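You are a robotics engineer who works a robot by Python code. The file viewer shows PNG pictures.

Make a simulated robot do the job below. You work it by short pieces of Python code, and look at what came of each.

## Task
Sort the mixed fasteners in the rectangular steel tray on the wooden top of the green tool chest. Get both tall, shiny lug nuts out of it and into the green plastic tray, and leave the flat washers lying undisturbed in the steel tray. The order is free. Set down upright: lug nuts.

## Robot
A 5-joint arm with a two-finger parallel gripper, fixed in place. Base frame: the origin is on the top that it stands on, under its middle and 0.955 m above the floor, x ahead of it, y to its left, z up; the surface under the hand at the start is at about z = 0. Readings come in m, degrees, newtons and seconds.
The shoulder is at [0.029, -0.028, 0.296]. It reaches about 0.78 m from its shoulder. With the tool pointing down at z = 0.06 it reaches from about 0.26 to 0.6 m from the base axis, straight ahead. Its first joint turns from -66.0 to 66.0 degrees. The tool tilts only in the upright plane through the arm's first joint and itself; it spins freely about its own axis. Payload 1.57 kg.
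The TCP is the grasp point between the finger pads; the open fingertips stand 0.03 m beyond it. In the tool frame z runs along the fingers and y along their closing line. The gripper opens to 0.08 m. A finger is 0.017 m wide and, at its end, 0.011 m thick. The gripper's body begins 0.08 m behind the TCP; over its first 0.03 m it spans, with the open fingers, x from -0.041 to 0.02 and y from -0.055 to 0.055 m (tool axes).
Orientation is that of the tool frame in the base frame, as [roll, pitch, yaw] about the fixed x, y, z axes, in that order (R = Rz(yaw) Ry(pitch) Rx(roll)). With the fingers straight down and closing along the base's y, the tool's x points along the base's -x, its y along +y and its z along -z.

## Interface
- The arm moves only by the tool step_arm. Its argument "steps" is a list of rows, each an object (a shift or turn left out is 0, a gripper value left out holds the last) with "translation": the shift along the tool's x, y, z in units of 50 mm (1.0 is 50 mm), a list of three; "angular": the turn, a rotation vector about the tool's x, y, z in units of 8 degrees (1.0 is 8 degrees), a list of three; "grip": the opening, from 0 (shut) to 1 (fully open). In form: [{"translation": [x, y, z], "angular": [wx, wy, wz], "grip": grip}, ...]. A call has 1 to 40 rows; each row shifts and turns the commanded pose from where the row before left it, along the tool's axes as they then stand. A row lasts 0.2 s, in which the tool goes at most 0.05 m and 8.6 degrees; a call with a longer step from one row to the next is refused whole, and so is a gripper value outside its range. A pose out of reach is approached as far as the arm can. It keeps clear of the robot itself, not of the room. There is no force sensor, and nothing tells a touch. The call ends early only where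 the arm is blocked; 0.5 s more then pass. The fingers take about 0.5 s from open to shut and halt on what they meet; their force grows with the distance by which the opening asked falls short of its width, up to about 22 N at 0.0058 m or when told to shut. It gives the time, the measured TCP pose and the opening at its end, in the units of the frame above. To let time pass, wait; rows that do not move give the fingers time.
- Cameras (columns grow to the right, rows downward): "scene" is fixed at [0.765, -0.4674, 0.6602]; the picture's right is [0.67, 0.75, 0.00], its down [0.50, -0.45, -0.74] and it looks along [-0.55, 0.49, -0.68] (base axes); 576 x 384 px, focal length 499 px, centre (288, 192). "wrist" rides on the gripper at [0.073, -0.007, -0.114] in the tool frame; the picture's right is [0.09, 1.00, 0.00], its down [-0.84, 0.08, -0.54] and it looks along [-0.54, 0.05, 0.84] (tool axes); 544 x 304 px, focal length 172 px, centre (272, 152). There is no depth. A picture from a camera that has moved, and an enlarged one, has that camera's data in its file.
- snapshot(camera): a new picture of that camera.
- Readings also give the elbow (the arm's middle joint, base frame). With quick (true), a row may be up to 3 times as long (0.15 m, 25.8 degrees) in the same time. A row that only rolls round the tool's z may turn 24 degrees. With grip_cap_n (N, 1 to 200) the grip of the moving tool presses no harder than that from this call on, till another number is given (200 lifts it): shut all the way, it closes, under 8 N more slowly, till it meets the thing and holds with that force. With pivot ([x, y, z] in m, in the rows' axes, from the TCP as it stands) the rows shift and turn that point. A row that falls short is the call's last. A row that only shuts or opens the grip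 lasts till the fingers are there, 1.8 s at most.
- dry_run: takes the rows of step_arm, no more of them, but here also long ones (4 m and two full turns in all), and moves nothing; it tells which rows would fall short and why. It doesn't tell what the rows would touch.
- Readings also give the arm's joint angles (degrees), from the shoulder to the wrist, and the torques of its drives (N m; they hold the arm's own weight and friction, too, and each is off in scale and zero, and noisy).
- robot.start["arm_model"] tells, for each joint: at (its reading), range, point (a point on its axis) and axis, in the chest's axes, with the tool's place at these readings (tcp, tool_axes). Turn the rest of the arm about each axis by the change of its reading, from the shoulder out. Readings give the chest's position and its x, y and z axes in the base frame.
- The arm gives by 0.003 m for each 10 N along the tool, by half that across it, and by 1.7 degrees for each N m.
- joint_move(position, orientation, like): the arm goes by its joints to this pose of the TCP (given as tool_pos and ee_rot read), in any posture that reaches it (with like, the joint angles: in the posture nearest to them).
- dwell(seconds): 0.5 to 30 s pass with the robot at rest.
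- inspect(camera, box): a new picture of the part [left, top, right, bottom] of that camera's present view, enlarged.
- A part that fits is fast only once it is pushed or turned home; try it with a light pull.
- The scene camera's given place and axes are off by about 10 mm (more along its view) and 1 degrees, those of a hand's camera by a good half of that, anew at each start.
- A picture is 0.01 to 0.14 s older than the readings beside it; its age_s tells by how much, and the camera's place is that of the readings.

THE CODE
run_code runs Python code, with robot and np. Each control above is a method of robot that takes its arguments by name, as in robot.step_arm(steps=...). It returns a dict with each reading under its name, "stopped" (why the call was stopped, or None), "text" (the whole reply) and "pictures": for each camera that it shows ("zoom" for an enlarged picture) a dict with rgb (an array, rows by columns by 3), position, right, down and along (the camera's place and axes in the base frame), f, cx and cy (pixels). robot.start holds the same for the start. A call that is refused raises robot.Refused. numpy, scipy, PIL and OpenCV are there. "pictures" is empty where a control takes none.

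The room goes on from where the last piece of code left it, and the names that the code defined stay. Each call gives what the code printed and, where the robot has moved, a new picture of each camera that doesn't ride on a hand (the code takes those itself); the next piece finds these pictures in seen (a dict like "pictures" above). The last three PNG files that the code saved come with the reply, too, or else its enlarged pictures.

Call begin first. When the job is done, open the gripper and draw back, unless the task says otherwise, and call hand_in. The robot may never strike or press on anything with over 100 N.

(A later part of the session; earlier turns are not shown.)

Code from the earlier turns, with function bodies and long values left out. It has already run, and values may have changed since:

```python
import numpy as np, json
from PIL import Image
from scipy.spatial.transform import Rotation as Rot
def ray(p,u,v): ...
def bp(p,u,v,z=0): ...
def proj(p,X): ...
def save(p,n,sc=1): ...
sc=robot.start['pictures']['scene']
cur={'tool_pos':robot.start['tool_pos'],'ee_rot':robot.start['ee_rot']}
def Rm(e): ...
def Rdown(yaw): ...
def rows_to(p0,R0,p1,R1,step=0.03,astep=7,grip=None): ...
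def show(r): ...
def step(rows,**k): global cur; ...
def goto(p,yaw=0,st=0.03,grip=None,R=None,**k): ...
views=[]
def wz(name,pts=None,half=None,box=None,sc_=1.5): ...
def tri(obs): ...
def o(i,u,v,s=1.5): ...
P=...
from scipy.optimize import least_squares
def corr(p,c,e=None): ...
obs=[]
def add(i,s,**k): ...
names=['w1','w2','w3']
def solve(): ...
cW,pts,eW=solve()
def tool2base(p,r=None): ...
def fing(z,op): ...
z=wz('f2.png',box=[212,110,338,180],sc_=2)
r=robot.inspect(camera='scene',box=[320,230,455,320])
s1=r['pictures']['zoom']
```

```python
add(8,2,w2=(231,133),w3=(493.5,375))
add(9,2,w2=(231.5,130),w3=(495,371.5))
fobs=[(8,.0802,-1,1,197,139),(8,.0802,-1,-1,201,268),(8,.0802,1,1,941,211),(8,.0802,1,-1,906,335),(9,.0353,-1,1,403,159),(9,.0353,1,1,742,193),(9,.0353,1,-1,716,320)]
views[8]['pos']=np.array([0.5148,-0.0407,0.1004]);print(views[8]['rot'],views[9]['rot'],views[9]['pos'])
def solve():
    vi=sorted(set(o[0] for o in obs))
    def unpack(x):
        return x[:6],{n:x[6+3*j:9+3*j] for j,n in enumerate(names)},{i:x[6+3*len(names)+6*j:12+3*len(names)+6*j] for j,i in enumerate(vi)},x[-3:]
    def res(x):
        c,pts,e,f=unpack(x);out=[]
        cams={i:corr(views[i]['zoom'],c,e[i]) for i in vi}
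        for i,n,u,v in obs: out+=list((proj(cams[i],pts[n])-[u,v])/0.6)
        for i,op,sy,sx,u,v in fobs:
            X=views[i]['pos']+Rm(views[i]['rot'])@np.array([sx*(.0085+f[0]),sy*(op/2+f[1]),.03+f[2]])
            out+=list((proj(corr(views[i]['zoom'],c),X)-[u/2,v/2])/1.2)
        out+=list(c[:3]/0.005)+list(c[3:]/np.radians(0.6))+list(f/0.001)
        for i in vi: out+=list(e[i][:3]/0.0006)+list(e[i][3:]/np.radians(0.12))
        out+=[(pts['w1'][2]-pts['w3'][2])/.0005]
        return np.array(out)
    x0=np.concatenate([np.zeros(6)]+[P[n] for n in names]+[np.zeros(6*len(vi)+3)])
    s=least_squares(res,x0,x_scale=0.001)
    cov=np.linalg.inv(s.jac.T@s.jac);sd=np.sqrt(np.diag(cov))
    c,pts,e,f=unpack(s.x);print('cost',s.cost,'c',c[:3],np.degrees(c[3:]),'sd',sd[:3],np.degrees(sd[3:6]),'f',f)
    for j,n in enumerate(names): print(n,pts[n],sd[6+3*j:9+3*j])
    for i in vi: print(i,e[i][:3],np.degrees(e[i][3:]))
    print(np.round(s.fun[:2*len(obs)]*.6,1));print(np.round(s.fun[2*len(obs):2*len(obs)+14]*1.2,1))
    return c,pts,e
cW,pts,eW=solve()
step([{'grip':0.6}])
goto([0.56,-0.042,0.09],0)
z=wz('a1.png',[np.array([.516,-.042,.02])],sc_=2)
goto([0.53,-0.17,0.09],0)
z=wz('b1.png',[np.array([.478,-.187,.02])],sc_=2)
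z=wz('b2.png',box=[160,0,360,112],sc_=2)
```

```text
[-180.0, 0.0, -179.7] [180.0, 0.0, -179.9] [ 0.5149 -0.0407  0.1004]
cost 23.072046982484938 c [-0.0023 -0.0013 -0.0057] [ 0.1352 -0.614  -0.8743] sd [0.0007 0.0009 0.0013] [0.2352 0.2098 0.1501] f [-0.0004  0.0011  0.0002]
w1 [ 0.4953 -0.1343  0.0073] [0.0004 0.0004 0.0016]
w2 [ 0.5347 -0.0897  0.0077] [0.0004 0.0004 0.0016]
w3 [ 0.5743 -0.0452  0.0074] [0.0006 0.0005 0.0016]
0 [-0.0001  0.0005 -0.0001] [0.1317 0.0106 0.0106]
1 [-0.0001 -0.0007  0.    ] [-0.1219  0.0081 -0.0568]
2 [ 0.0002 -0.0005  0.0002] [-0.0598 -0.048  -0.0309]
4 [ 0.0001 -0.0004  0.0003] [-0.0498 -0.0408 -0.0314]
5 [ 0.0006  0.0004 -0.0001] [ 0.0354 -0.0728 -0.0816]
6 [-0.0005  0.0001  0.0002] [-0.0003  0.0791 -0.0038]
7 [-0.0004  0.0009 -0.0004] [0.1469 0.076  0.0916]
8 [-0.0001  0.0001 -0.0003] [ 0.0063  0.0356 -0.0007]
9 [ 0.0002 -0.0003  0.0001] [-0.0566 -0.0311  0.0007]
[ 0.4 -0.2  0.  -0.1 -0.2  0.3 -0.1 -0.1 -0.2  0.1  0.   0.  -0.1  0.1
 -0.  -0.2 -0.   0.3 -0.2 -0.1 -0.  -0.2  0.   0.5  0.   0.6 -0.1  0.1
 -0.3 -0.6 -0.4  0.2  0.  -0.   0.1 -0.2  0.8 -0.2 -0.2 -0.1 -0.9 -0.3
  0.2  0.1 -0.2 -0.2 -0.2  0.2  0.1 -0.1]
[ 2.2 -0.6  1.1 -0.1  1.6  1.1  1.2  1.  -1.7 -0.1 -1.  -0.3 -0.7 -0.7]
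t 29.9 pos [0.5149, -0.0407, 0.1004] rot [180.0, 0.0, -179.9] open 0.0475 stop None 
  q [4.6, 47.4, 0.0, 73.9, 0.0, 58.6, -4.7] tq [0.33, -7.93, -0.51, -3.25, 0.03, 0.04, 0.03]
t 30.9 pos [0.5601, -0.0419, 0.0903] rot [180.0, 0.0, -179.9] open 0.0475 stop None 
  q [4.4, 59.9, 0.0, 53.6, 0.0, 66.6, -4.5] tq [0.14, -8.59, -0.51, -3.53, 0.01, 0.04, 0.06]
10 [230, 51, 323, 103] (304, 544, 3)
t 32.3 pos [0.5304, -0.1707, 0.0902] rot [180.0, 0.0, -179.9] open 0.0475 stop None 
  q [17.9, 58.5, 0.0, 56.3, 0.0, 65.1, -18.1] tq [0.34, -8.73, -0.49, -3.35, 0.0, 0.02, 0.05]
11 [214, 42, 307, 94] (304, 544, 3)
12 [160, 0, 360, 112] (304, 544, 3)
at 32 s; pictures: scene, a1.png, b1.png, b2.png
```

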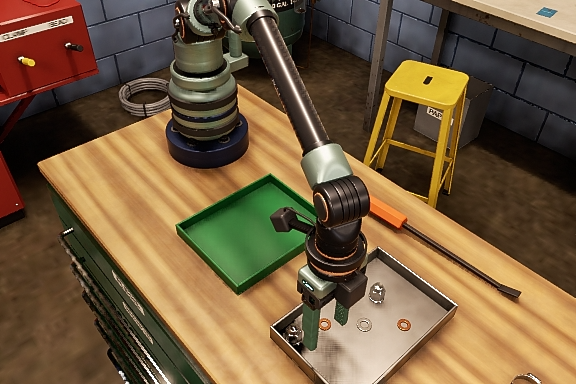

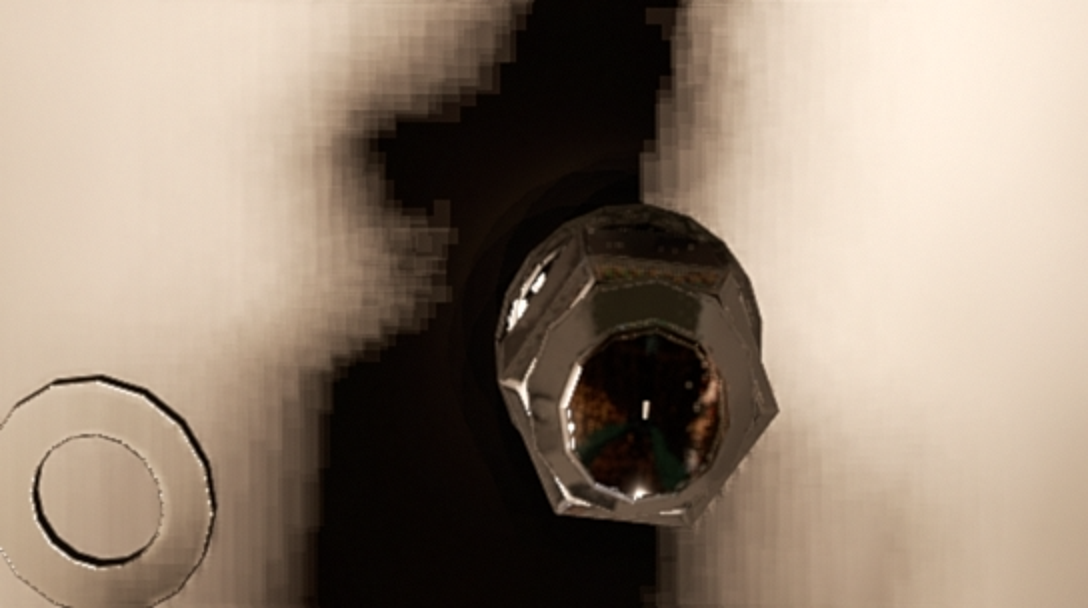

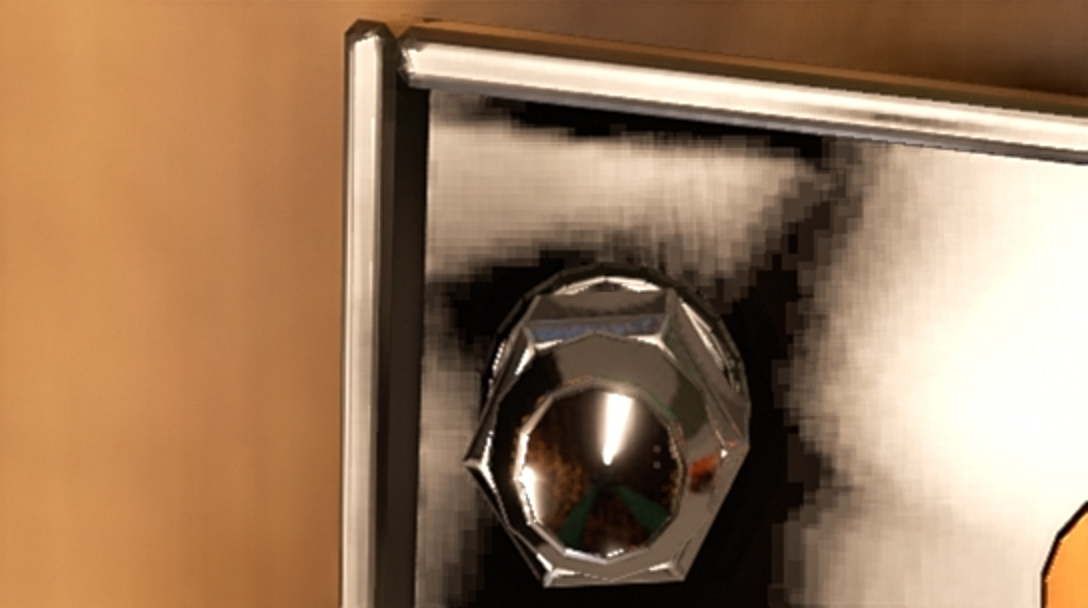

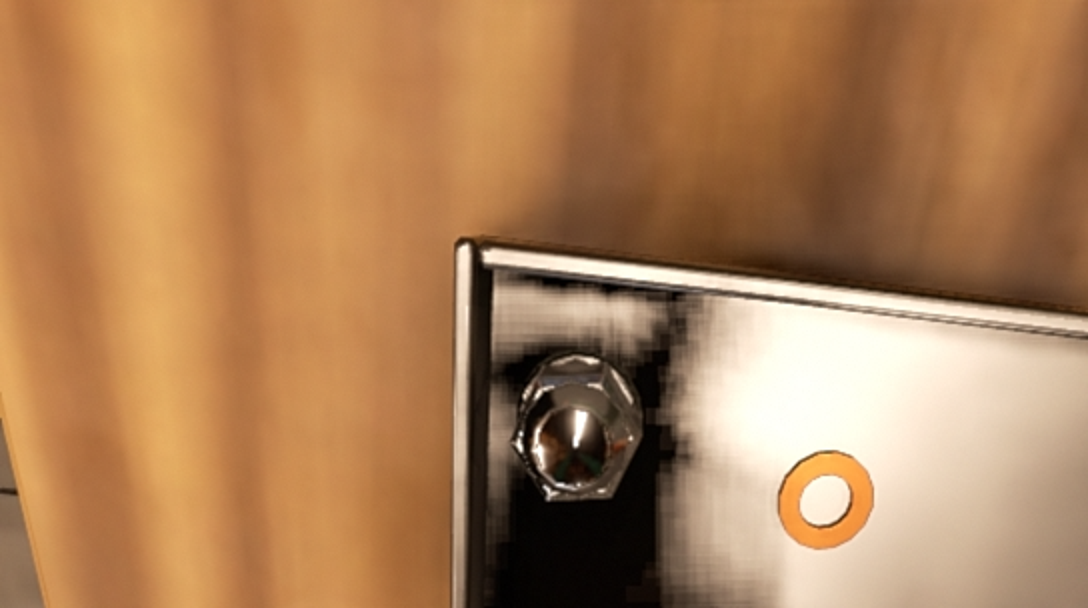

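```python
def cam(i): return corr(views[i]['zoom'],cW,eW.get(i))
def hexfit(ob,x0):
    def corners(x):
        a=x[4]+np.arange(6)*np.pi/3
        return np.stack([x[0]+x[3]*np.cos(a),x[1]+x[3]*np.sin(a),np.full(6,x[2])],1)
    def res(x):
        out=[]
        for p,s,L in ob:
            uv=np.array([proj(p,c) for c in corners(x)])
            for q in L:
                d=uv-np.array(q)/s;out+=list(d[np.argmin((d**2).sum(1))])
        return np.array(out)
    best=min((least_squares(res,list(x0)+[.0123,t],x_scale=[.001]*4+[.1]) for t in np.radians([0,15,30,45])),key=lambda s:s.cost)
    print(best.x[:4],'corner ang',np.degrees(best.x[4])%60,'rms',np.sqrt(np.mean(best.fun**2)));return best.x
hA=hexfit([(cam(10),2,[(499,382),(558,514),(691,527),(779,410)]),(cam(8),2,[(481,97),(517,175),(655,118),(622,42),(536,35)]),(cam(6),2,[(609,180),(661,178),(687,124)]),(cam(2),1.5,[(724,267),(686,306),(637,300)]),(cam(7),2,[(434,173),(451,212),(490,219)])],[.516,-.04,.03])
hB=hexfit([(cam(11),2,[(465,462),(545,587),(683,581),(749,447),(666,326),(526,333)]),(cam(5),2,[(703,59),(670,102),(690,7)]),(cam(4),1.5,[(70,92),(101,133),(82,47)])],[.478,-.187,.03])
print('corner top',tri([(cam(11),368/2,42/2),(cam(12),465/2,248/2)])[0] if 0 else '')
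print('far corner rim',tri([(cam(5),137/2,116/2),(cam(7),884/2,513/2)]))
print('far corner floor',tri([(cam(5),186/2,117/2),(cam(7),853/2,487/2)]))
for z in(.003,.025,.03):print(z,bp(cam(11),430/2,90/2,z),bp(cam(11),420/2,600/2,z),bp(cam(11),395/2,90/2,z),bp(cam(11),383/2,600/2,z),bp(cam(11),1080/2,163/2,z))
print('Atop',tri([(cam(0),648/1.5,297/1.5),(cam(1),679/1.5,290/1.5),(cam(2),688/1.5,277/1.5),(cam(7),469/2,177/2),(cam(10),645/2,418/2)]))
```

```text
[ 0.5168 -0.0396  0.0283  0.0121] corner ang 30.543731536677953 rms 2.371197112786093
[ 0.4843 -0.1866  0.0309  0.0116] corner ang 38.76058681925016 rms 1.2997768522351807
corner top 
far corner rim (array([ 0.6122, -0.2056,  0.0289]), [array([ 4.1, -0.5]), array([3., 0.])])
far corner floor (array([ 0.6092, -0.2031,  0.0091]), [array([ 2.8, -0.4]), array([ 2.1, -0.1])])
0.003 [ 0.4605 -0.2055  0.003 ] [ 0.5046 -0.205   0.003 ] [ 0.4608 -0.2085  0.003 ] [ 0.505  -0.2087  0.003 ] [ 0.4602 -0.1473  0.003 ]
0.025 [ 0.4595 -0.2028  0.025 ] [ 0.4989 -0.2024  0.025 ] [ 0.4597 -0.2056  0.025 ] [ 0.4992 -0.2057  0.025 ] [ 0.4592 -0.1508  0.025 ]
0.03 [ 0.4592 -0.2022  0.03  ] [ 0.4976 -0.2018  0.03  ] [ 0.4595 -0.2049  0.03  ] [ 0.4979 -0.205   0.03  ] [ 0.459  -0.1517  0.03  ]
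Atop (array([ 0.5157, -0.0399,  0.0395]), [array([0.8, 1.5]), array([-0.3,  0.4]), array([-0.1, -1.1]), array([ 1.2, -1.2]), array([-1.8, -7.7])])
at 32 s; pictures: none, as the robot has not moved
```

```python
goto([0.45,-0.13,0.12],0)
goto([0.32,-0.09,0.11],0)
z=wz('g1.png',box=[122,0,422,168],sc_=2)
goto([0.33,-0.04,0.11],-80)
z=wz('g2.png',box=[122,0,422,168],sc_=2)
goto([0.33,-0.14,0.11],-80)
z=wz('g3.png',box=[122,0,422,168],sc_=2)
```

```text
t 33.5 pos [0.4481, -0.132, 0.1195] rot [-179.9, 0.3, -179.9] open 0.0475 stop None 
  q [16.3, 35.1, 0.0, 90.9, 0.0, 53.7, -16.4] tq [0.37, -6.51, -0.51, -3.32, 0.01, 0.09, 0.02]
t 35.0 pos [0.3215, -0.0868, 0.1109] rot [-180.0, -0.1, 179.5] open 0.0475 stop None 
  q [15.2, 12.7, 0.0, 127.2, 0.0, 40.0, -14.9] tq [0.78, -3.95, -0.45, -2.77, 0.01, 0.11, 0.0]
13 [122, 0, 422, 168] (304, 544, 3)
t 37.7 pos [0.3289, -0.0413, 0.1095] rot [-179.9, 0.0, 100.2] open 0.0475 stop None 
  q [7.1, 12.8, 0.0, 127.5, 0.0, 39.7, 72.7] tq [0.26, -3.9, -0.53, -2.83, 0.02, 0.01, 0.06]
14 [122, 0, 422, 168] (304, 544, 3)
t 39.0 pos [0.329, -0.1402, 0.108] rot [-179.9, -0.1, 100.3] open 0.0475 stop None 
  q [22.9, 17.7, 0.0, 120.8, 0.0, 41.6, 56.8] tq [0.65, -4.54, -0.48, -2.78, 0.01, -0.08, 0.0]
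15 [122, 0, 422, 168] (304, 544, 3)
at 39 s; pictures: scene, g1.png, g2.png, g3.png
```

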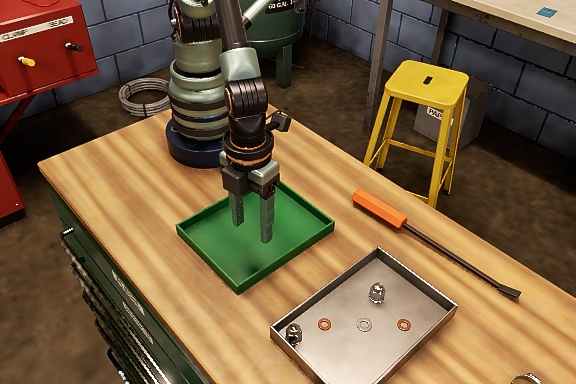

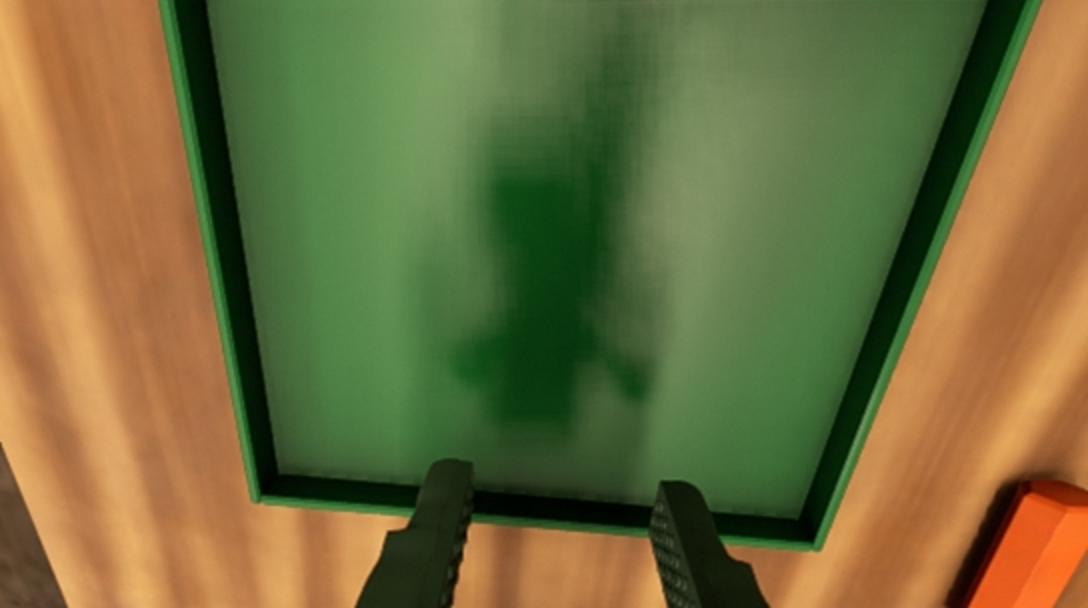

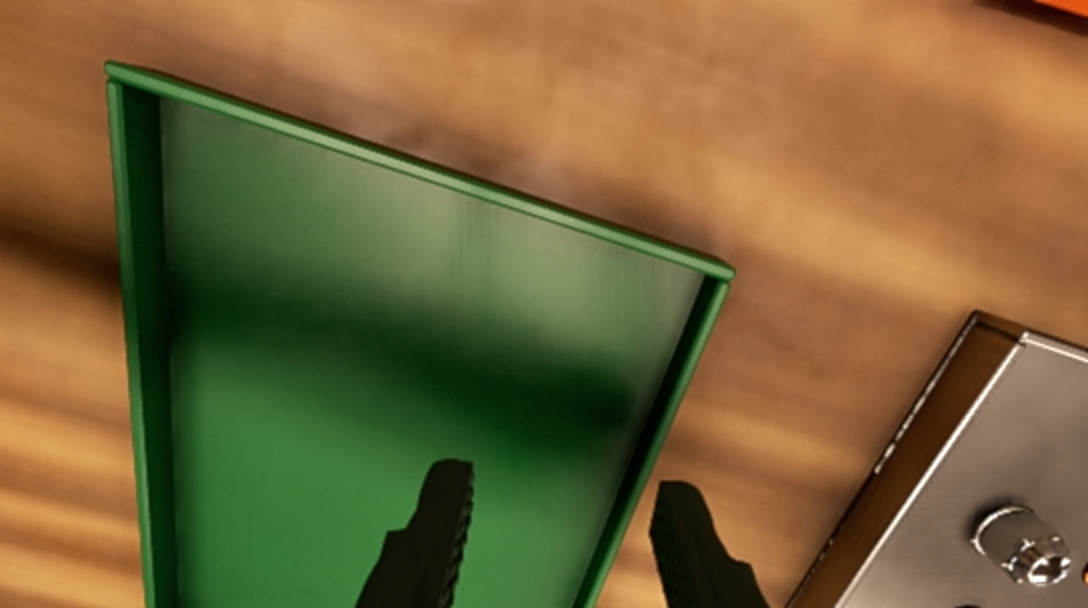

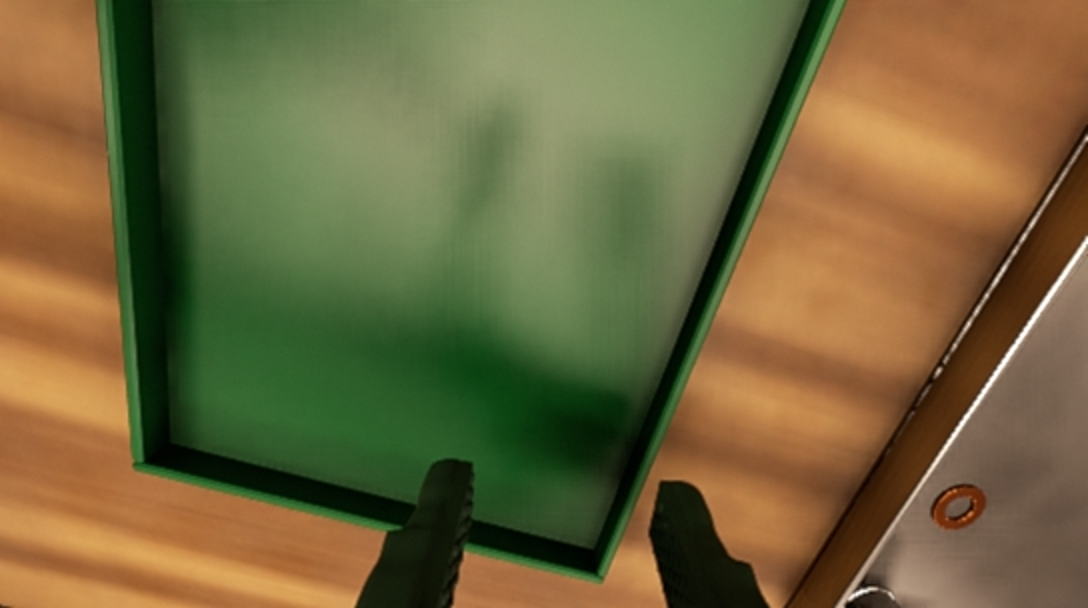

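```python
def o2(i,u,v): return (cam(i),u/2,v/2)
print('floor corner +x-y',tri([o2(13,278,474),o2(15,594,547)]))
print('rim corner +x-y',tri([o2(13,253,499),o2(15,602,580)]))
print('rim corner +x+y',tri([o2(13,820,549),o2(14,733,274)]))
print(bp(cam(13),799/2,518/2,.005),bp(cam(15),170/2,443/2,.005),bp(cam(14),160/2,98/2,.005))
print('steel bottom corner',bp(cam(14),975/2,311/2,.0))
goto([0.45,-0.06,0.12],-89.5)
goto([0.5165,-0.0397,0.095],-89.5,grip=0.5)
step([{}])
goto([0.5165,-0.0397,0.080],-89.5,st=0.01)
z=wz('a1.png',box=[226,105,326,161],sc_=2)
r=robot.inspect(camera='scene',box=[330,250,420,310]);s1=r['pictures']['zoom'];save(s1,'s1.png',1.5)
```

```text
floor corner +x-y (array([ 0.3614, -0.1959,  0.0048]), [array([ 0.2, -0.1]), array([0. , 0.3])])
rim corner +x-y (array([ 0.3657, -0.2009,  0.0195]), [array([-0.3,  0.2]), array([-0. , -0.3])])
rim corner +x+y (array([0.3628, 0.0175, 0.0259]), [array([-0.8,  1.2]), array([-1.3, -1.4])])
[0.3601 0.016  0.005 ] [ 0.1898 -0.1974  0.005 ] [0.1897 0.0132 0.005 ]
steel bottom corner [0.4561 0.0271 0.    ]
t 40.3 pos [0.4534, -0.0596, 0.1199] rot [-179.9, 0.0, 90.4] open 0.0475 stop None 
  q [7.5, 33.3, 0.0, 93.7, 0.0, 53.2, 82.1] tq [0.52, -7.24, -0.5, -2.86, 0.02, -0.06, 0.01]
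t 41.3 pos [0.5157, -0.04, 0.0946] rot [-179.8, 0.0, 90.4] open 0.0394 stop None 
  q [4.4, 48.4, 0.0, 73.3, 0.0, 58.7, 85.2] tq [0.38, -8.43, -0.47, -3.09, 0.01, -0.06, 0.03]
t 41.6 pos [0.5156, -0.0401, 0.0951] rot [180.0, 0.0, 90.4] open 0.0394 stop None 
  q [4.4, 48.2, 0.0, 73.6, 0.0, 58.4, 85.2] tq [0.52, -8.48, -0.49, -2.98, 0.0, -0.09, 0.01]
t 42.4 pos [0.5165, -0.0392, 0.0803] rot [-179.9, 0.0, 90.4] open 0.0394 stop None 
  q [4.5, 50.1, 0.0, 73.3, 0.0, 56.7, 85.1] tq [0.42, -7.84, -0.49, -3.42, 0.0, -0.07, 0.02]
16 [226, 105, 326, 161] (304, 544, 3)
at 42 s; pictures: scene, a1.png, s1.png
```

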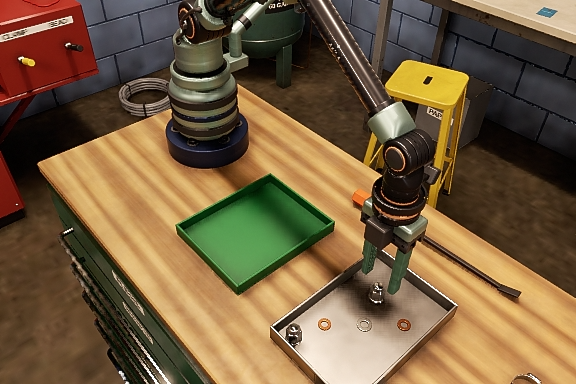

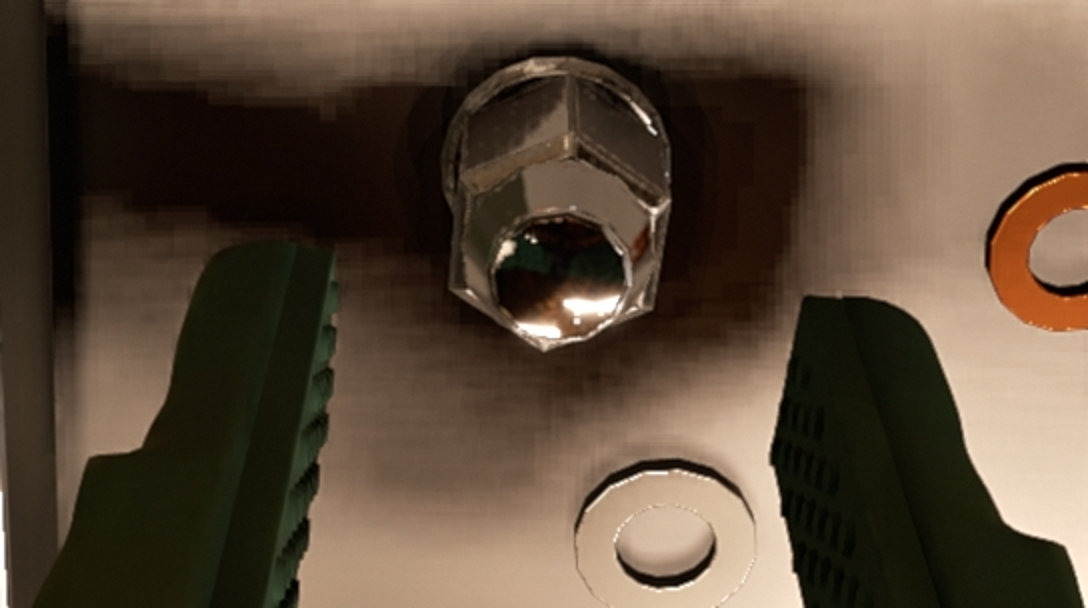

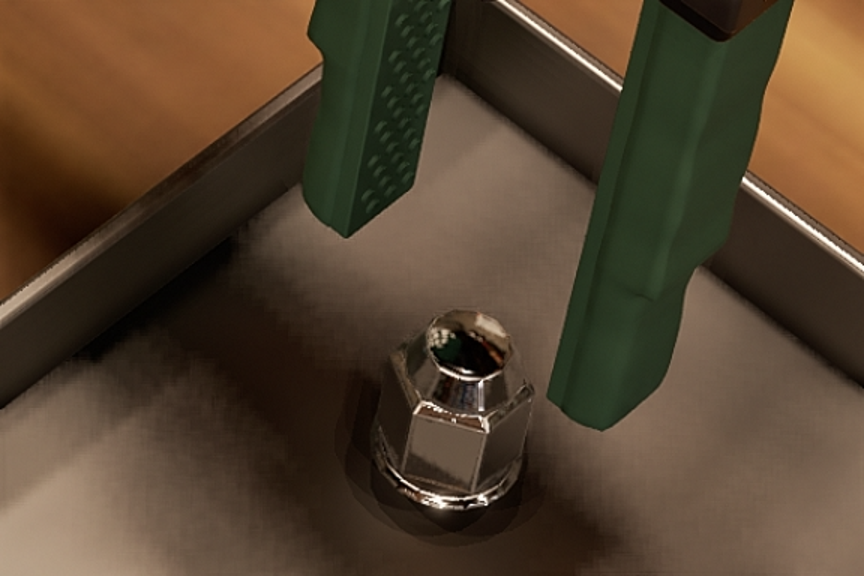

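```python
hA=hexfit([(cam(16),2,[(448,289),(545,352),(653,309),(671,200),(571,135),(465,182)]),(cam(10),2,[(499,382),(558,514),(691,527),(779,410)]),(cam(6),2,[(609,180),(661,178),(687,124)]),(cam(7),2,[(434,173),(451,212),(490,219)])],[.516,-.04,.03])
for zz in (.028,.03,.032):
    c=np.array([bp(cam(16),u/2,v/2,zz) for u,v in [(448,289),(545,352),(653,309),(671,200),(571,135),(465,182)]]);print(c.mean(0),np.linalg.norm(c-c.mean(0),axis=1))
# lower end of the near hex edge
X=bp(cam(16),571/2,135/2,.03)
for zz in (.01,.012,.014,.016): print(zz,proj(cam(16),[X[0],X[1],zz])*2)
goto([0.5165,-0.0397,0.06],-89.5,st=0.006)
goto([0.5165,-0.0397,0.047],-89.5,st=0.004)
z=wz('a1.png',box=[226,110,326,166],sc_=2)
r=robot.inspect(camera='scene',box=[330,260,420,320]);s1=r['pictures']['zoom'];save(s1,'s1.png',1.5)
```

```text
[ 0.5167 -0.0397  0.0331  0.0116] corner ang 30.4214348204982 rms 1.6384128208709108
[ 0.5173 -0.042   0.028 ] [0.0122 0.012  0.0119 0.0121 0.0118 0.0115]
[ 0.5172 -0.0411  0.03  ] [0.012  0.0119 0.0118 0.0119 0.0116 0.0114]
[ 0.517  -0.0402  0.032 ] [0.0119 0.0117 0.0116 0.0118 0.0115 0.0113]
0.01 [568.6     63.8179]
0.012 [568.8212  70.3788]
0.014 [569.0463  77.0549]
0.016 [569.2754  83.8492]
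t 43.4 pos [0.5161, -0.0398, 0.0597] rot [180.0, 0.0, 90.4] open 0.0394 stop None 
  q [4.5, 52.7, 0.0, 73.3, 0.0, 54.2, 85.1] tq [0.37, -8.31, -0.51, -2.8, 0.01, -0.07, 0.04]
t 44.5 pos [0.5148, -0.0394, 0.0489] rot [-179.9, 0.0, 90.4] open 0.0394 stop None 
  q [4.4, 54.1, 0.0, 73.2, 0.0, 52.8, 85.3] tq [0.28, -8.59, -0.49, -2.8, 0.01, -0.07, 0.05]
17 [226, 110, 326, 166] (304, 544, 3)
at 45 s; pictures: scene, a1.png, s1.png
```

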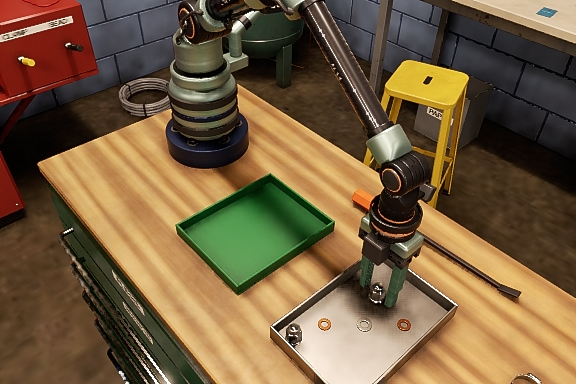

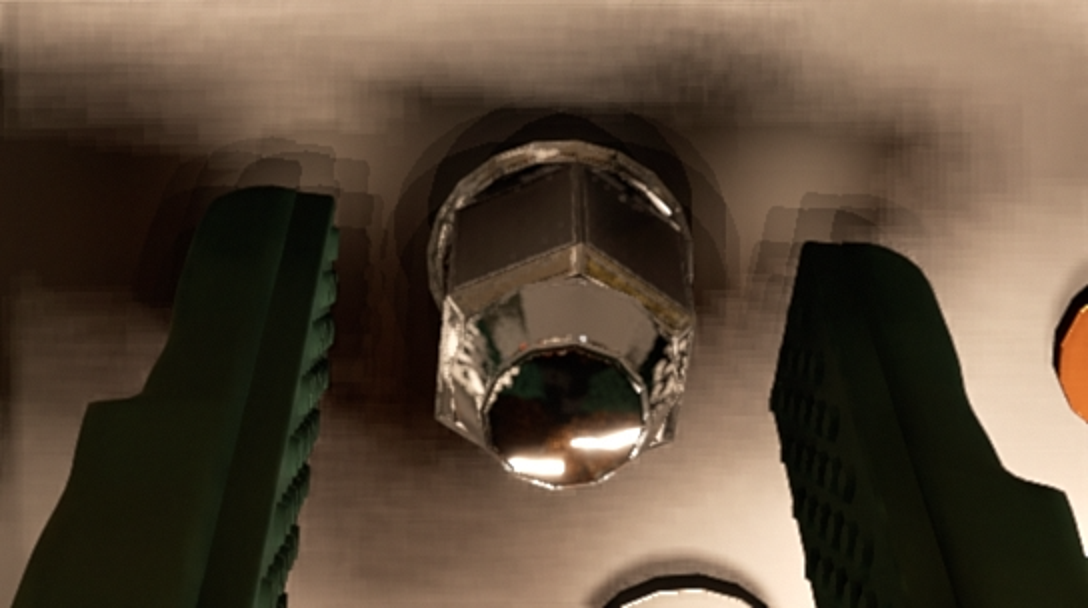

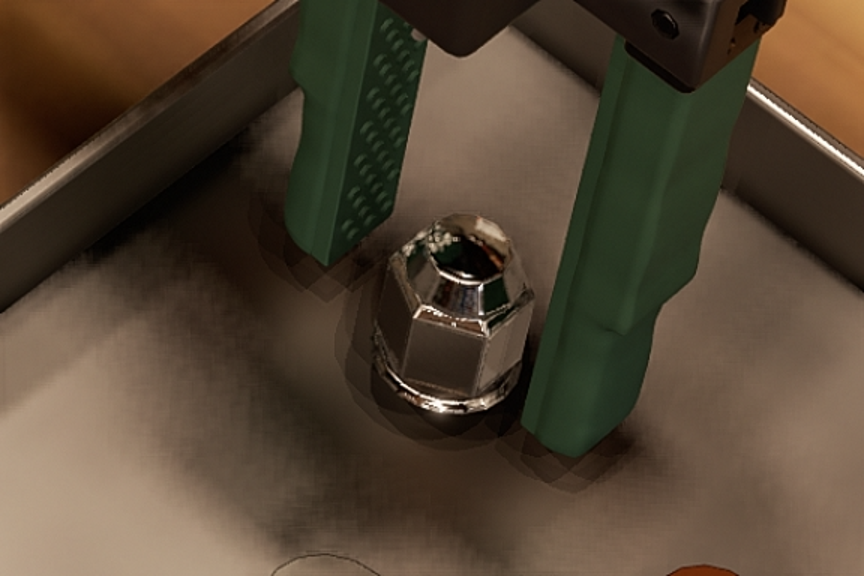

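```python
def intool(X,i): return Rm(views[i]['rot']).T@(np.array(X)-views[i]['pos'])
for zz in (.030,.032):
    c=np.array([bp(cam(17),u/2,v/2,zz) for u,v in [(435,421),(675,440),(694,323),(444,298)]]);print(c.mean(0),intool(c.mean(0),17))
step([{'grip':0.33}])
r=step([{'grip':0.0}],grip_cap_n=14)
step([{},{}])
z=wz('a1.png',box=[226,110,326,166],sc_=2)
r=robot.inspect(camera='scene',box=[330,260,420,320]);s1=r['pictures']['zoom'];save(s1,'s1.png',1.5)
```

```text
[ 0.517  -0.0401  0.03  ] [-0.0008  0.0022  0.0189]
[ 0.5168 -0.039   0.032 ] [0.0004 0.0021 0.0169]
t 45.1 pos [0.515, -0.0393, 0.0491] rot [179.8, 0.0, 90.6] open 0.0267 stop None 
  q [4.3, 53.9, 0.0, 73.6, 0.0, 52.3, 84.9] tq [0.38, -7.66, -0.51, -3.33, 0.04, 0.11, 0.06]
t 45.9 pos [0.515, -0.0394, 0.049] rot [179.9, 0.0, 90.6] open 0.0197 stop None 
  q [4.4, 53.9, 0.0, 73.6, 0.0, 52.3, 84.9] tq [0.37, -8.08, -0.51, -3.04, 0.03, -0.03, 0.03]
t 46.4 pos [0.515, -0.0393, 0.049] rot [179.9, 0.0, 90.6] open 0.0197 stop None 
  q [4.4, 53.9, 0.0, 73.6, 0.0, 52.3, 84.9] tq [0.38, -8.03, -0.53, -3.08, 0.0, 0.0, 0.03]
18 [226, 110, 326, 166] (304, 544, 3)
at 46 s; pictures: scene, a1.png, s1.png
```

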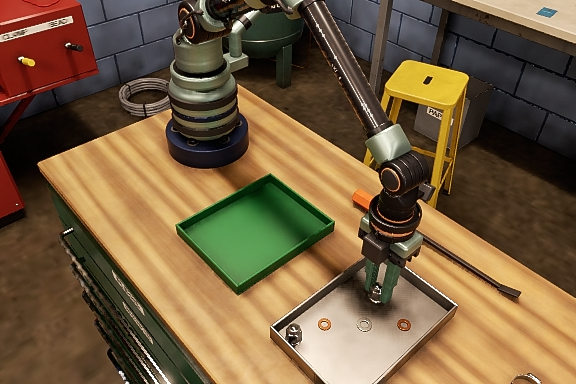

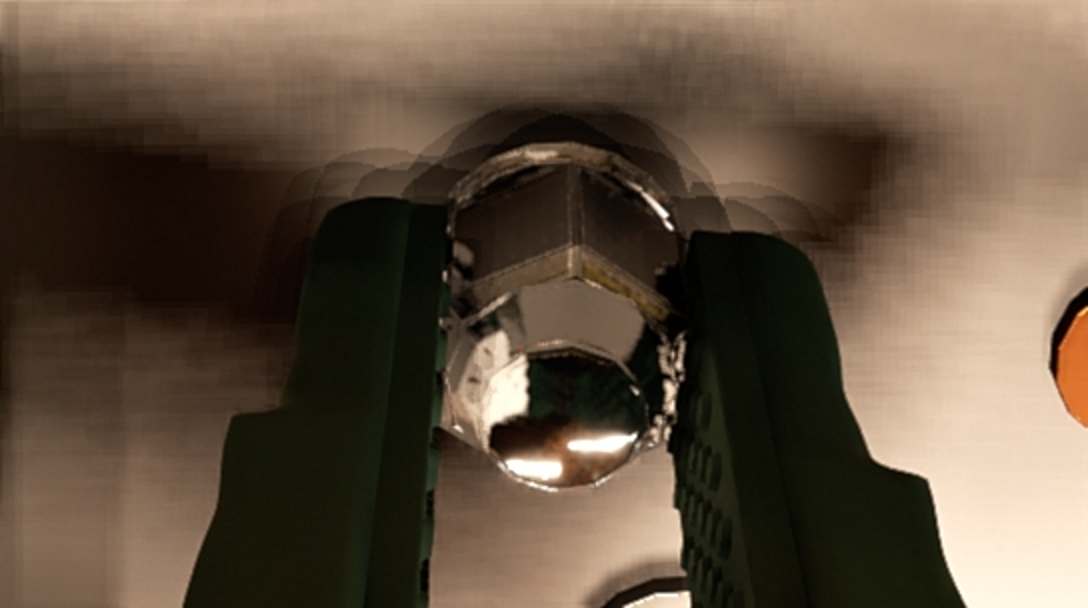

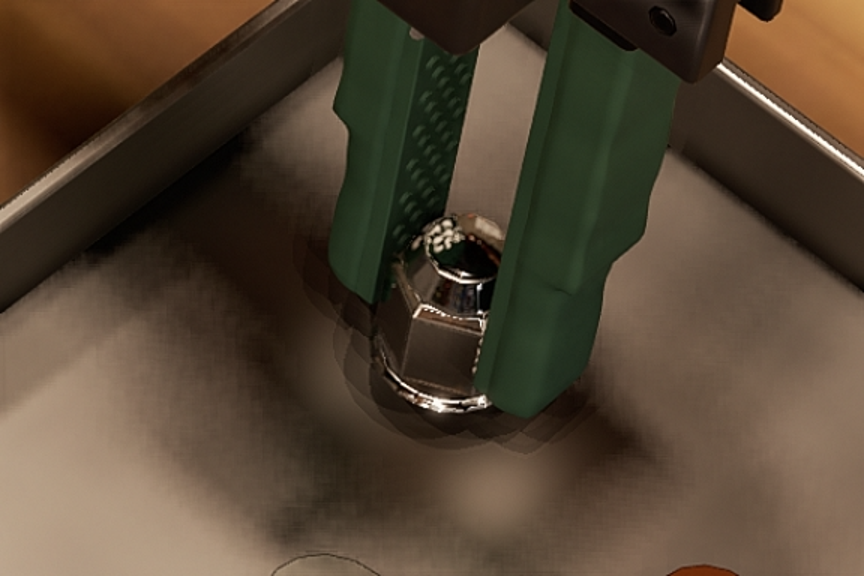

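```python
for i in (8,9,10,11,16,17,18):
    print(i,intool(views[i]['zoom']['position'],i),Rm(views[i]['rot']).T@views[i]['zoom']['along'],views[i]['zoom']['f'],views[i]['zoom']['cx'],views[i]['zoom']['cy'])
for i,L in ((17,[(333,196),(803,242)]),(18,[(448,205),(690,231)])):
    for u,v in L: print(i,intool(bp(cam(i),u/2,v/2,views[i]['pos'][2]-.03),i))
zgA=cur['tool_pos'][2]
goto([0.515,-0.0393,0.06],-89.5,st=0.004)
goto([0.515,-0.0393,0.11],-89.5,st=0.012)
z=wz('a1.png',box=[226,110,326,166],sc_=2)
r=robot.inspect(camera='scene',box=[330,235,450,315]);s1=r['pictures']['zoom'];save(s1,'s1.png',1.5)
```

```text
8 [ 0.0742 -0.0083 -0.1147] [-0.5396  0.0509  0.8404] 741.9 259.0 182.2
9 [ 0.0739 -0.0075 -0.1139] [-0.5396  0.0498  0.8404] 741.9 259.0 182.2
10 [ 0.0735 -0.0076 -0.1142] [-0.5388  0.0498  0.841 ] 1004.6 245.7 590.5
11 [ 0.0753 -0.0073 -0.1149] [-0.5393  0.0496  0.8406] 1004.6 339.2 643.1
16 [ 0.0713 -0.007  -0.1149] [-0.5411  0.0492  0.8396] 932.9 250.3 255.1
17 [ 0.0733 -0.0058 -0.1131] [-0.5392  0.0501  0.8407] 932.9 250.3 228.0
18 [ 0.0728 -0.0071 -0.1131] [-0.5391  0.0511  0.8407] 932.9 250.3 228.0
17 [ 0.0081 -0.0186  0.03  ]
17 [0.0081 0.0224 0.03  ]
18 [ 0.0077 -0.0099  0.03  ]
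18 [0.0075 0.0113 0.03  ]
t 47.5 pos [0.5157, -0.0393, 0.0586] rot [179.8, 0.0, 90.6] open 0.0197 stop None 
  q [4.3, 52.4, 0.0, 73.8, 0.0, 53.7, 84.9] tq [0.13, -7.76, -0.5, -3.53, 0.02, 0.04, 0.06]
t 49.0 pos [0.5157, -0.0392, 0.1109] rot [179.9, 0.0, 90.6] open 0.0197 stop None 
  q [4.3, 46.2, 0.0, 73.8, 0.0, 59.9, 85.0] tq [0.48, -7.57, -0.5, -3.66, 0.01, 0.12, 0.02]
19 [226, 110, 326, 166] (304, 544, 3)
at 49 s; pictures: scene, a1.png, s1.png
```

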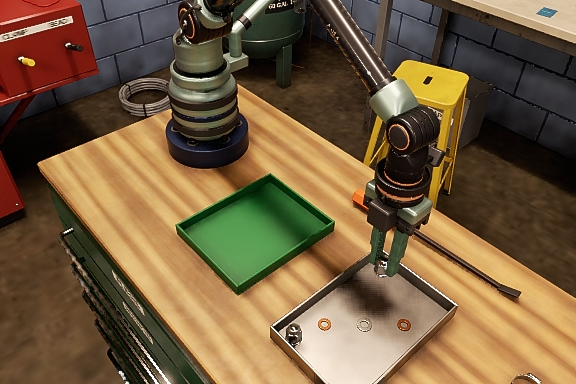

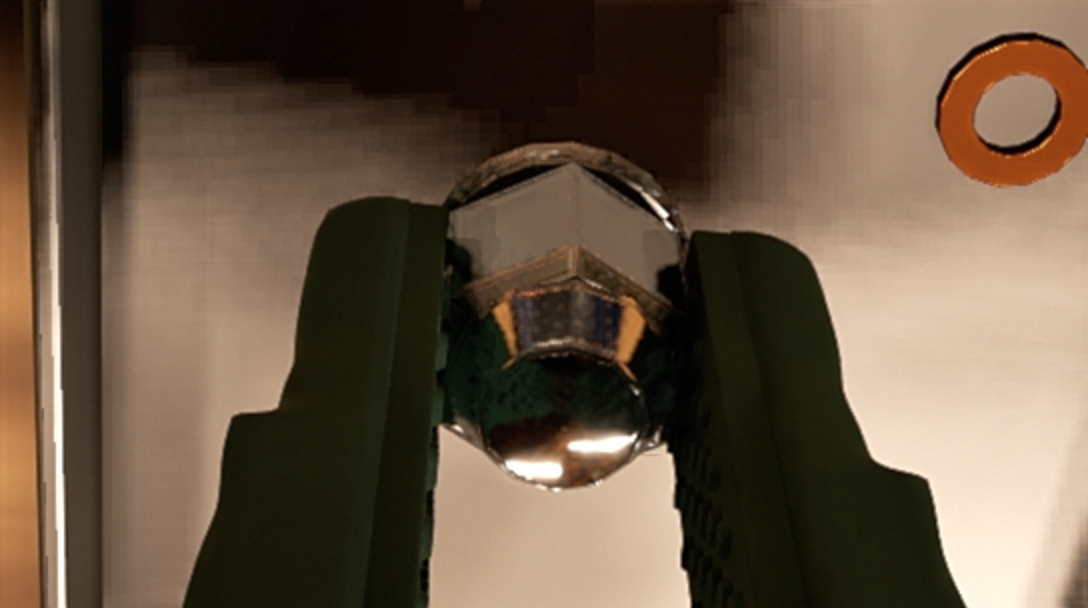

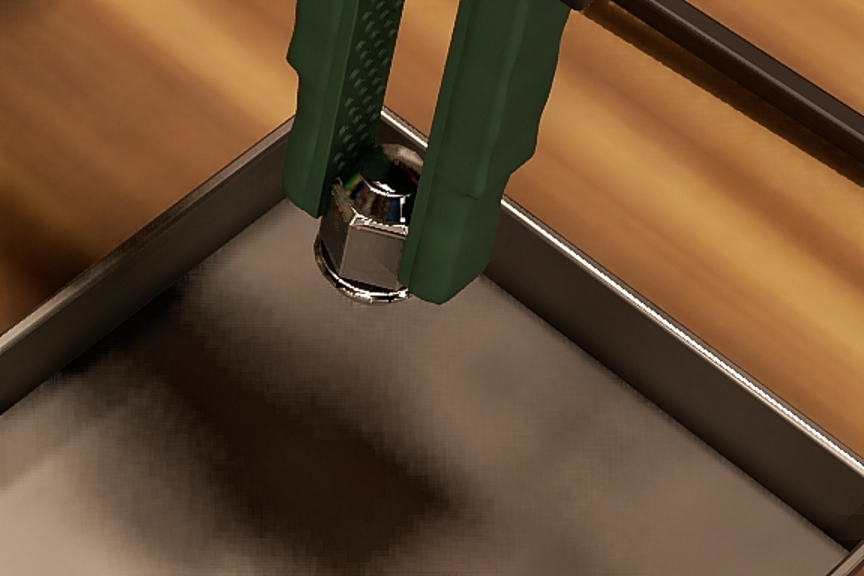

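```python
def settle(t=0.6):
    global cur
    r=robot.dwell(seconds=t);cur=r;show(r);return r
goto([0.30,-0.045,0.11],-89.5,st=0.02);settle()
goto([0.30,-0.045,0.07],-89.5,st=0.01);settle()
goto([0.30,-0.045,0.055],-89.5,st=0.004);settle()
z=wz('a1.png',box=[226,110,326,166],sc_=2)
sp=proj(sc,[0.30-.006,-0.045-.011,.015]);print(sp)
boxA=[int(sp[0]-45),int(sp[1]-33),int(sp[0]+45),int(sp[1]+27)]
r=robot.inspect(camera='scene',box=boxA);s1=r['pictures']['zoom'];save(s1,'s1.png',1.5)
```

```text
t 51.5 pos [0.3012, -0.0428, 0.1117] rot [-179.8, 0.0, 90.3] open 0.0197 stop None 
  q [8.1, 7.7, 0.0, 133.9, 0.0, 38.6, 81.6] tq [0.02, -3.56, -0.49, -2.81, 0.02, 0.09, 0.07]
t 52.1 pos [0.3017, -0.0428, 0.1117] rot [-179.7, 0.0, 90.4] open 0.0197 stop None 
  q [8.1, 7.9, 0.0, 133.7, 0.0, 38.7, 81.6] tq [0.38, -3.82, -0.5, -2.6, 0.01, 0.02, 0.03]
t 53.5 pos [0.2982, -0.0462, 0.0688] rot [179.9, 0.0, 90.3] open 0.0197 stop None 
  q [8.8, 16.2, 0.0, 134.8, 0.0, 28.9, 81.0] tq [0.84, -4.26, -0.52, -1.73, 0.01, -0.08, -0.01]
t 54.1 pos [0.298, -0.0463, 0.069] rot [179.9, 0.0, 90.3] open 0.0197 stop None 
  q [8.8, 16.1, 0.0, 134.9, 0.0, 28.9, 80.9] tq [0.37, -4.4, -0.5, -2.08, 0.02, 0.03, 0.03]
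t 55.3 pos [0.3003, -0.0461, 0.0546] rot [-180.0, 0.1, 90.8] open 0.0197 stop None 
  q [8.6, 19.7, 0.0, 134.2, 0.0, 26.2, 80.6] tq [0.56, -4.44, -0.48, -2.05, 0.01, -0.02, 0.02]
t 55.9 pos [0.3005, -0.0462, 0.0548] rot [179.9, 0.1, 90.8] open 0.0197 stop None 
  q [8.7, 19.6, 0.0, 134.2, 0.0, 26.2, 80.6] tq [0.33, -4.56, -0.45, -1.89, 0.03, 0.02, 0.03]
20 [226, 110, 326, 166] (304, 544, 3)
[283.985  221.4345]
at 56 s; pictures: scene, a1.png, s1.png
```

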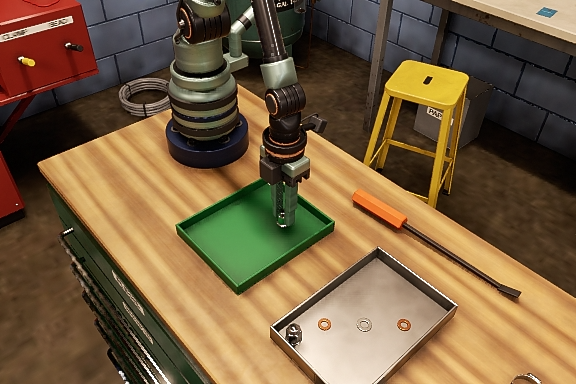

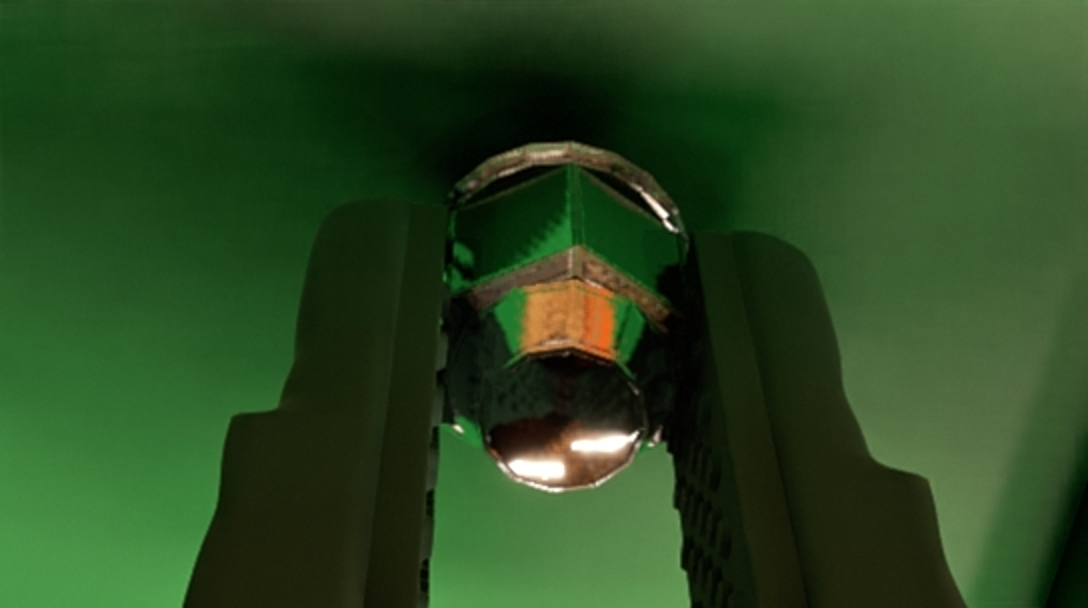

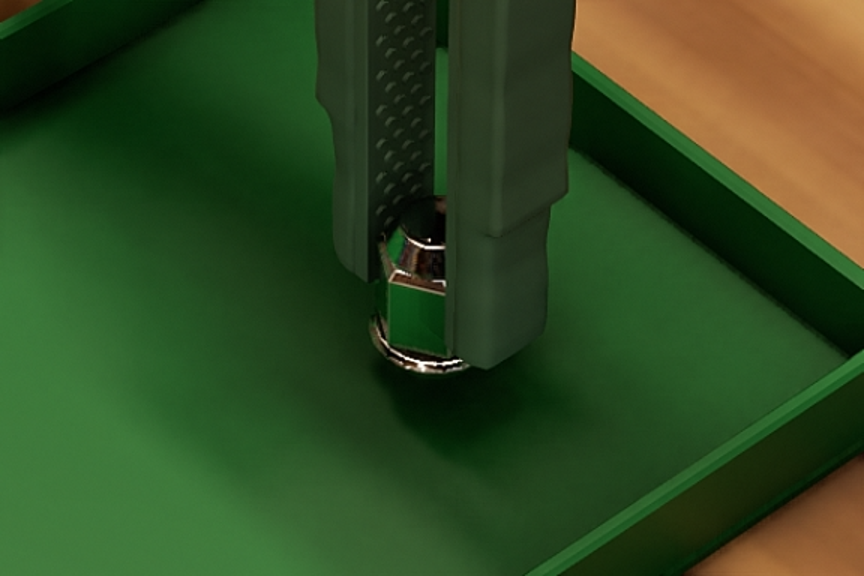

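```python
import cv2
def grab(box): return robot.inspect(camera='scene',box=box)['pictures']['zoom']['rgb']
def track(im0,im,roi):
    x0,y0,x1,y1=roi
    a=cv2.cvtColor(im0,cv2.COLOR_RGB2GRAY).astype(np.float32);b=cv2.cvtColor(im,cv2.COLOR_RGB2GRAY).astype(np.float32)
    m=cv2.matchTemplate(b,a[y0:y1,x0:x1],cv2.TM_CCOEFF_NORMED);_,mx,_,(x,y)=cv2.minMaxLoc(m)
    def sub(l,c,r): return 0.5*(l-r)/(l-2*c+r)
    return round(float(x+sub(m[y,x-1],m[y,x],m[y,x+1])-x0),1),round(float(y+sub(m[y-1,x],m[y,x],m[y+1,x])-y0),1),round(mx,2)
def down1(d=0.001):
    global cur
    robot.step_arm(steps=[{'translation':[0,0,d/0.05]}]);cur=robot.dwell(seconds=0.5);return cur
im0=s1['rgb'];roi=(250,178,298,250)
for k in range(6):
    r=down1();im=grab(boxA)
    print(k,r['tool_pos'],r['ee_rot'],r['joint torques'],track(im0,im,roi))
Image.fromarray(im).resize((864,576),Image.BICUBIC).save('s1.png')
z=wz('a1.png',box=[226,110,326,166],sc_=2)
```

```text
0 [0.3004, -0.046, 0.0543] [179.9, 0.1, 90.8] [0.38, -4.55, -0.47, -1.86, 0.01, 0.01, 0.02] (0.2, 2.8, 0.94)
1 [0.301, -0.0462, 0.0523] [179.9, 0.1, 90.8] [0.38, -4.53, -0.5, -1.85, 0.01, 0.02, 0.02] (0.3, 5.7, 0.9)
2 [0.301, -0.0462, 0.0523] [179.9, 0.1, 90.8] [0.37, -4.45, -0.51, -1.88, 0.01, 0.02, 0.03] (0.3, 5.7, 0.89)
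3 [0.3021, -0.0456, 0.0521] [179.9, 0.1, 90.8] [0.42, -4.51, -0.49, -1.82, 0.02, 0.03, 0.03] (4.2, 8.7, 0.88)
4 [0.3019, -0.0456, 0.0505] [179.9, 0.1, 90.8] [0.41, -4.53, -0.46, -1.78, 0.01, 0.02, 0.03] (3.3, 11.2, 0.89)
5 [0.3023, -0.0451, 0.0496] [179.9, 0.1, 90.8] [0.32, -4.66, -0.49, -1.82, 0.02, 0.02, 0.04] (3.4, 14.1, 0.91)
21 [226, 110, 326, 166] (304, 544, 3)
at 62 s; pictures: scene, s1.png, a1.png
```

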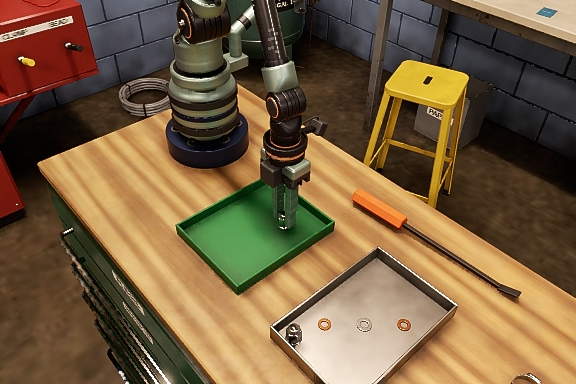

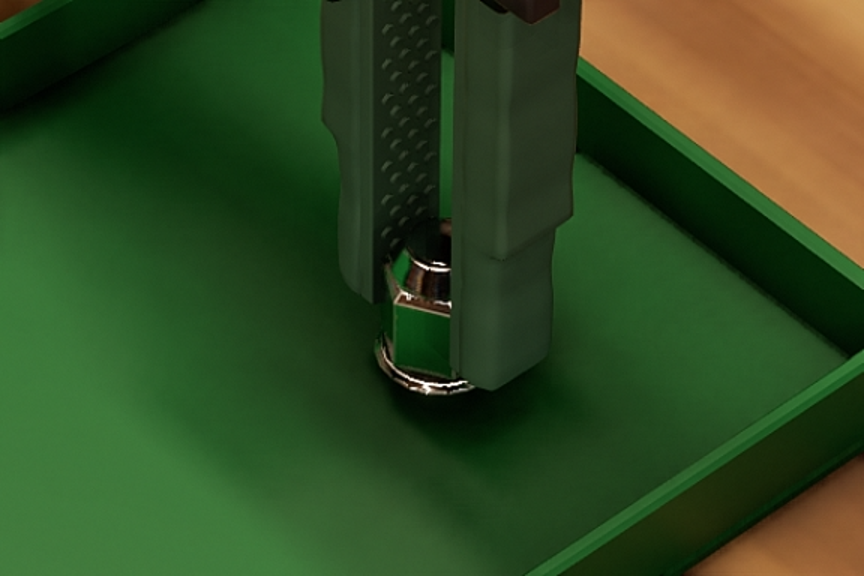

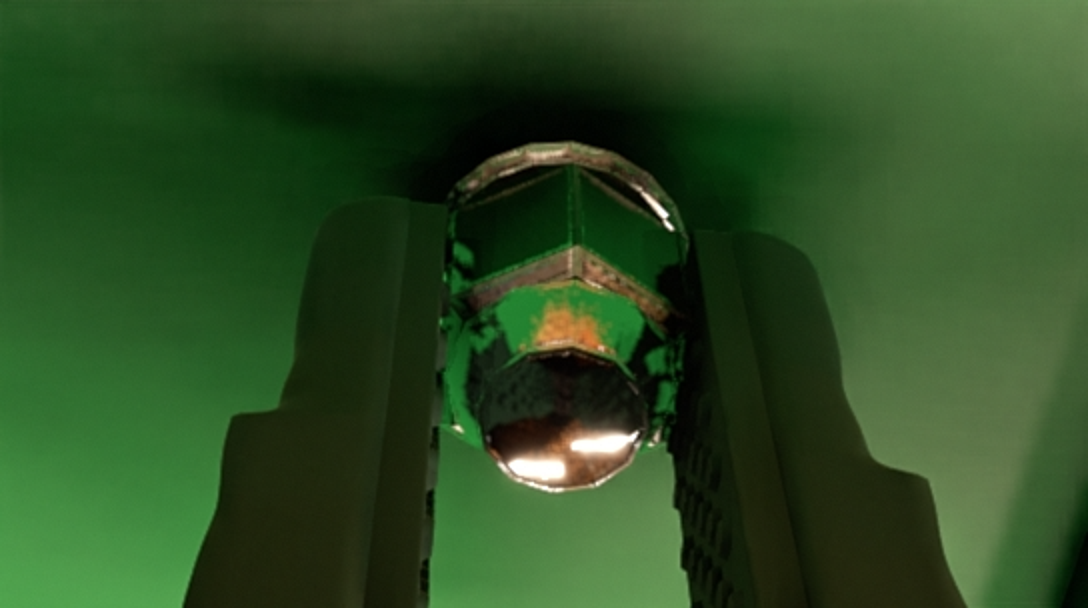

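```python
for k in range(3):
    r=down1();im=grab(boxA)
    print(k,r['tool_pos'],r['ee_rot'],r['joint torques'],track(im0,im,roi))
Image.fromarray(im).resize((864,576),Image.BICUBIC).save('s1.png')
z=wz('a1.png',box=[226,110,326,166],sc_=2)
```

```text
0 [0.3018, -0.0451, 0.0489] [179.9, 0.1, 90.8] [0.39, -4.53, -0.49, -1.74, 0.01, 0.03, 0.03] (3.7, 17.1, 0.93)
1 [0.3018, -0.0451, 0.0488] [-180.0, 0.1, 90.8] [0.38, -3.89, -0.5, -1.6, 0.01, -0.13, 0.03] (3.6, 17.2, 0.91)
2 [0.3017, -0.0455, 0.0487] [179.9, 0.1, 90.8] [-0.37, -3.1, -0.5, -0.64, 0.01, -0.13, 0.08] (2.7, 18.0, 0.92)
22 [226, 110, 326, 166] (304, 544, 3)
at 64 s; pictures: scene, s1.png, a1.png
```

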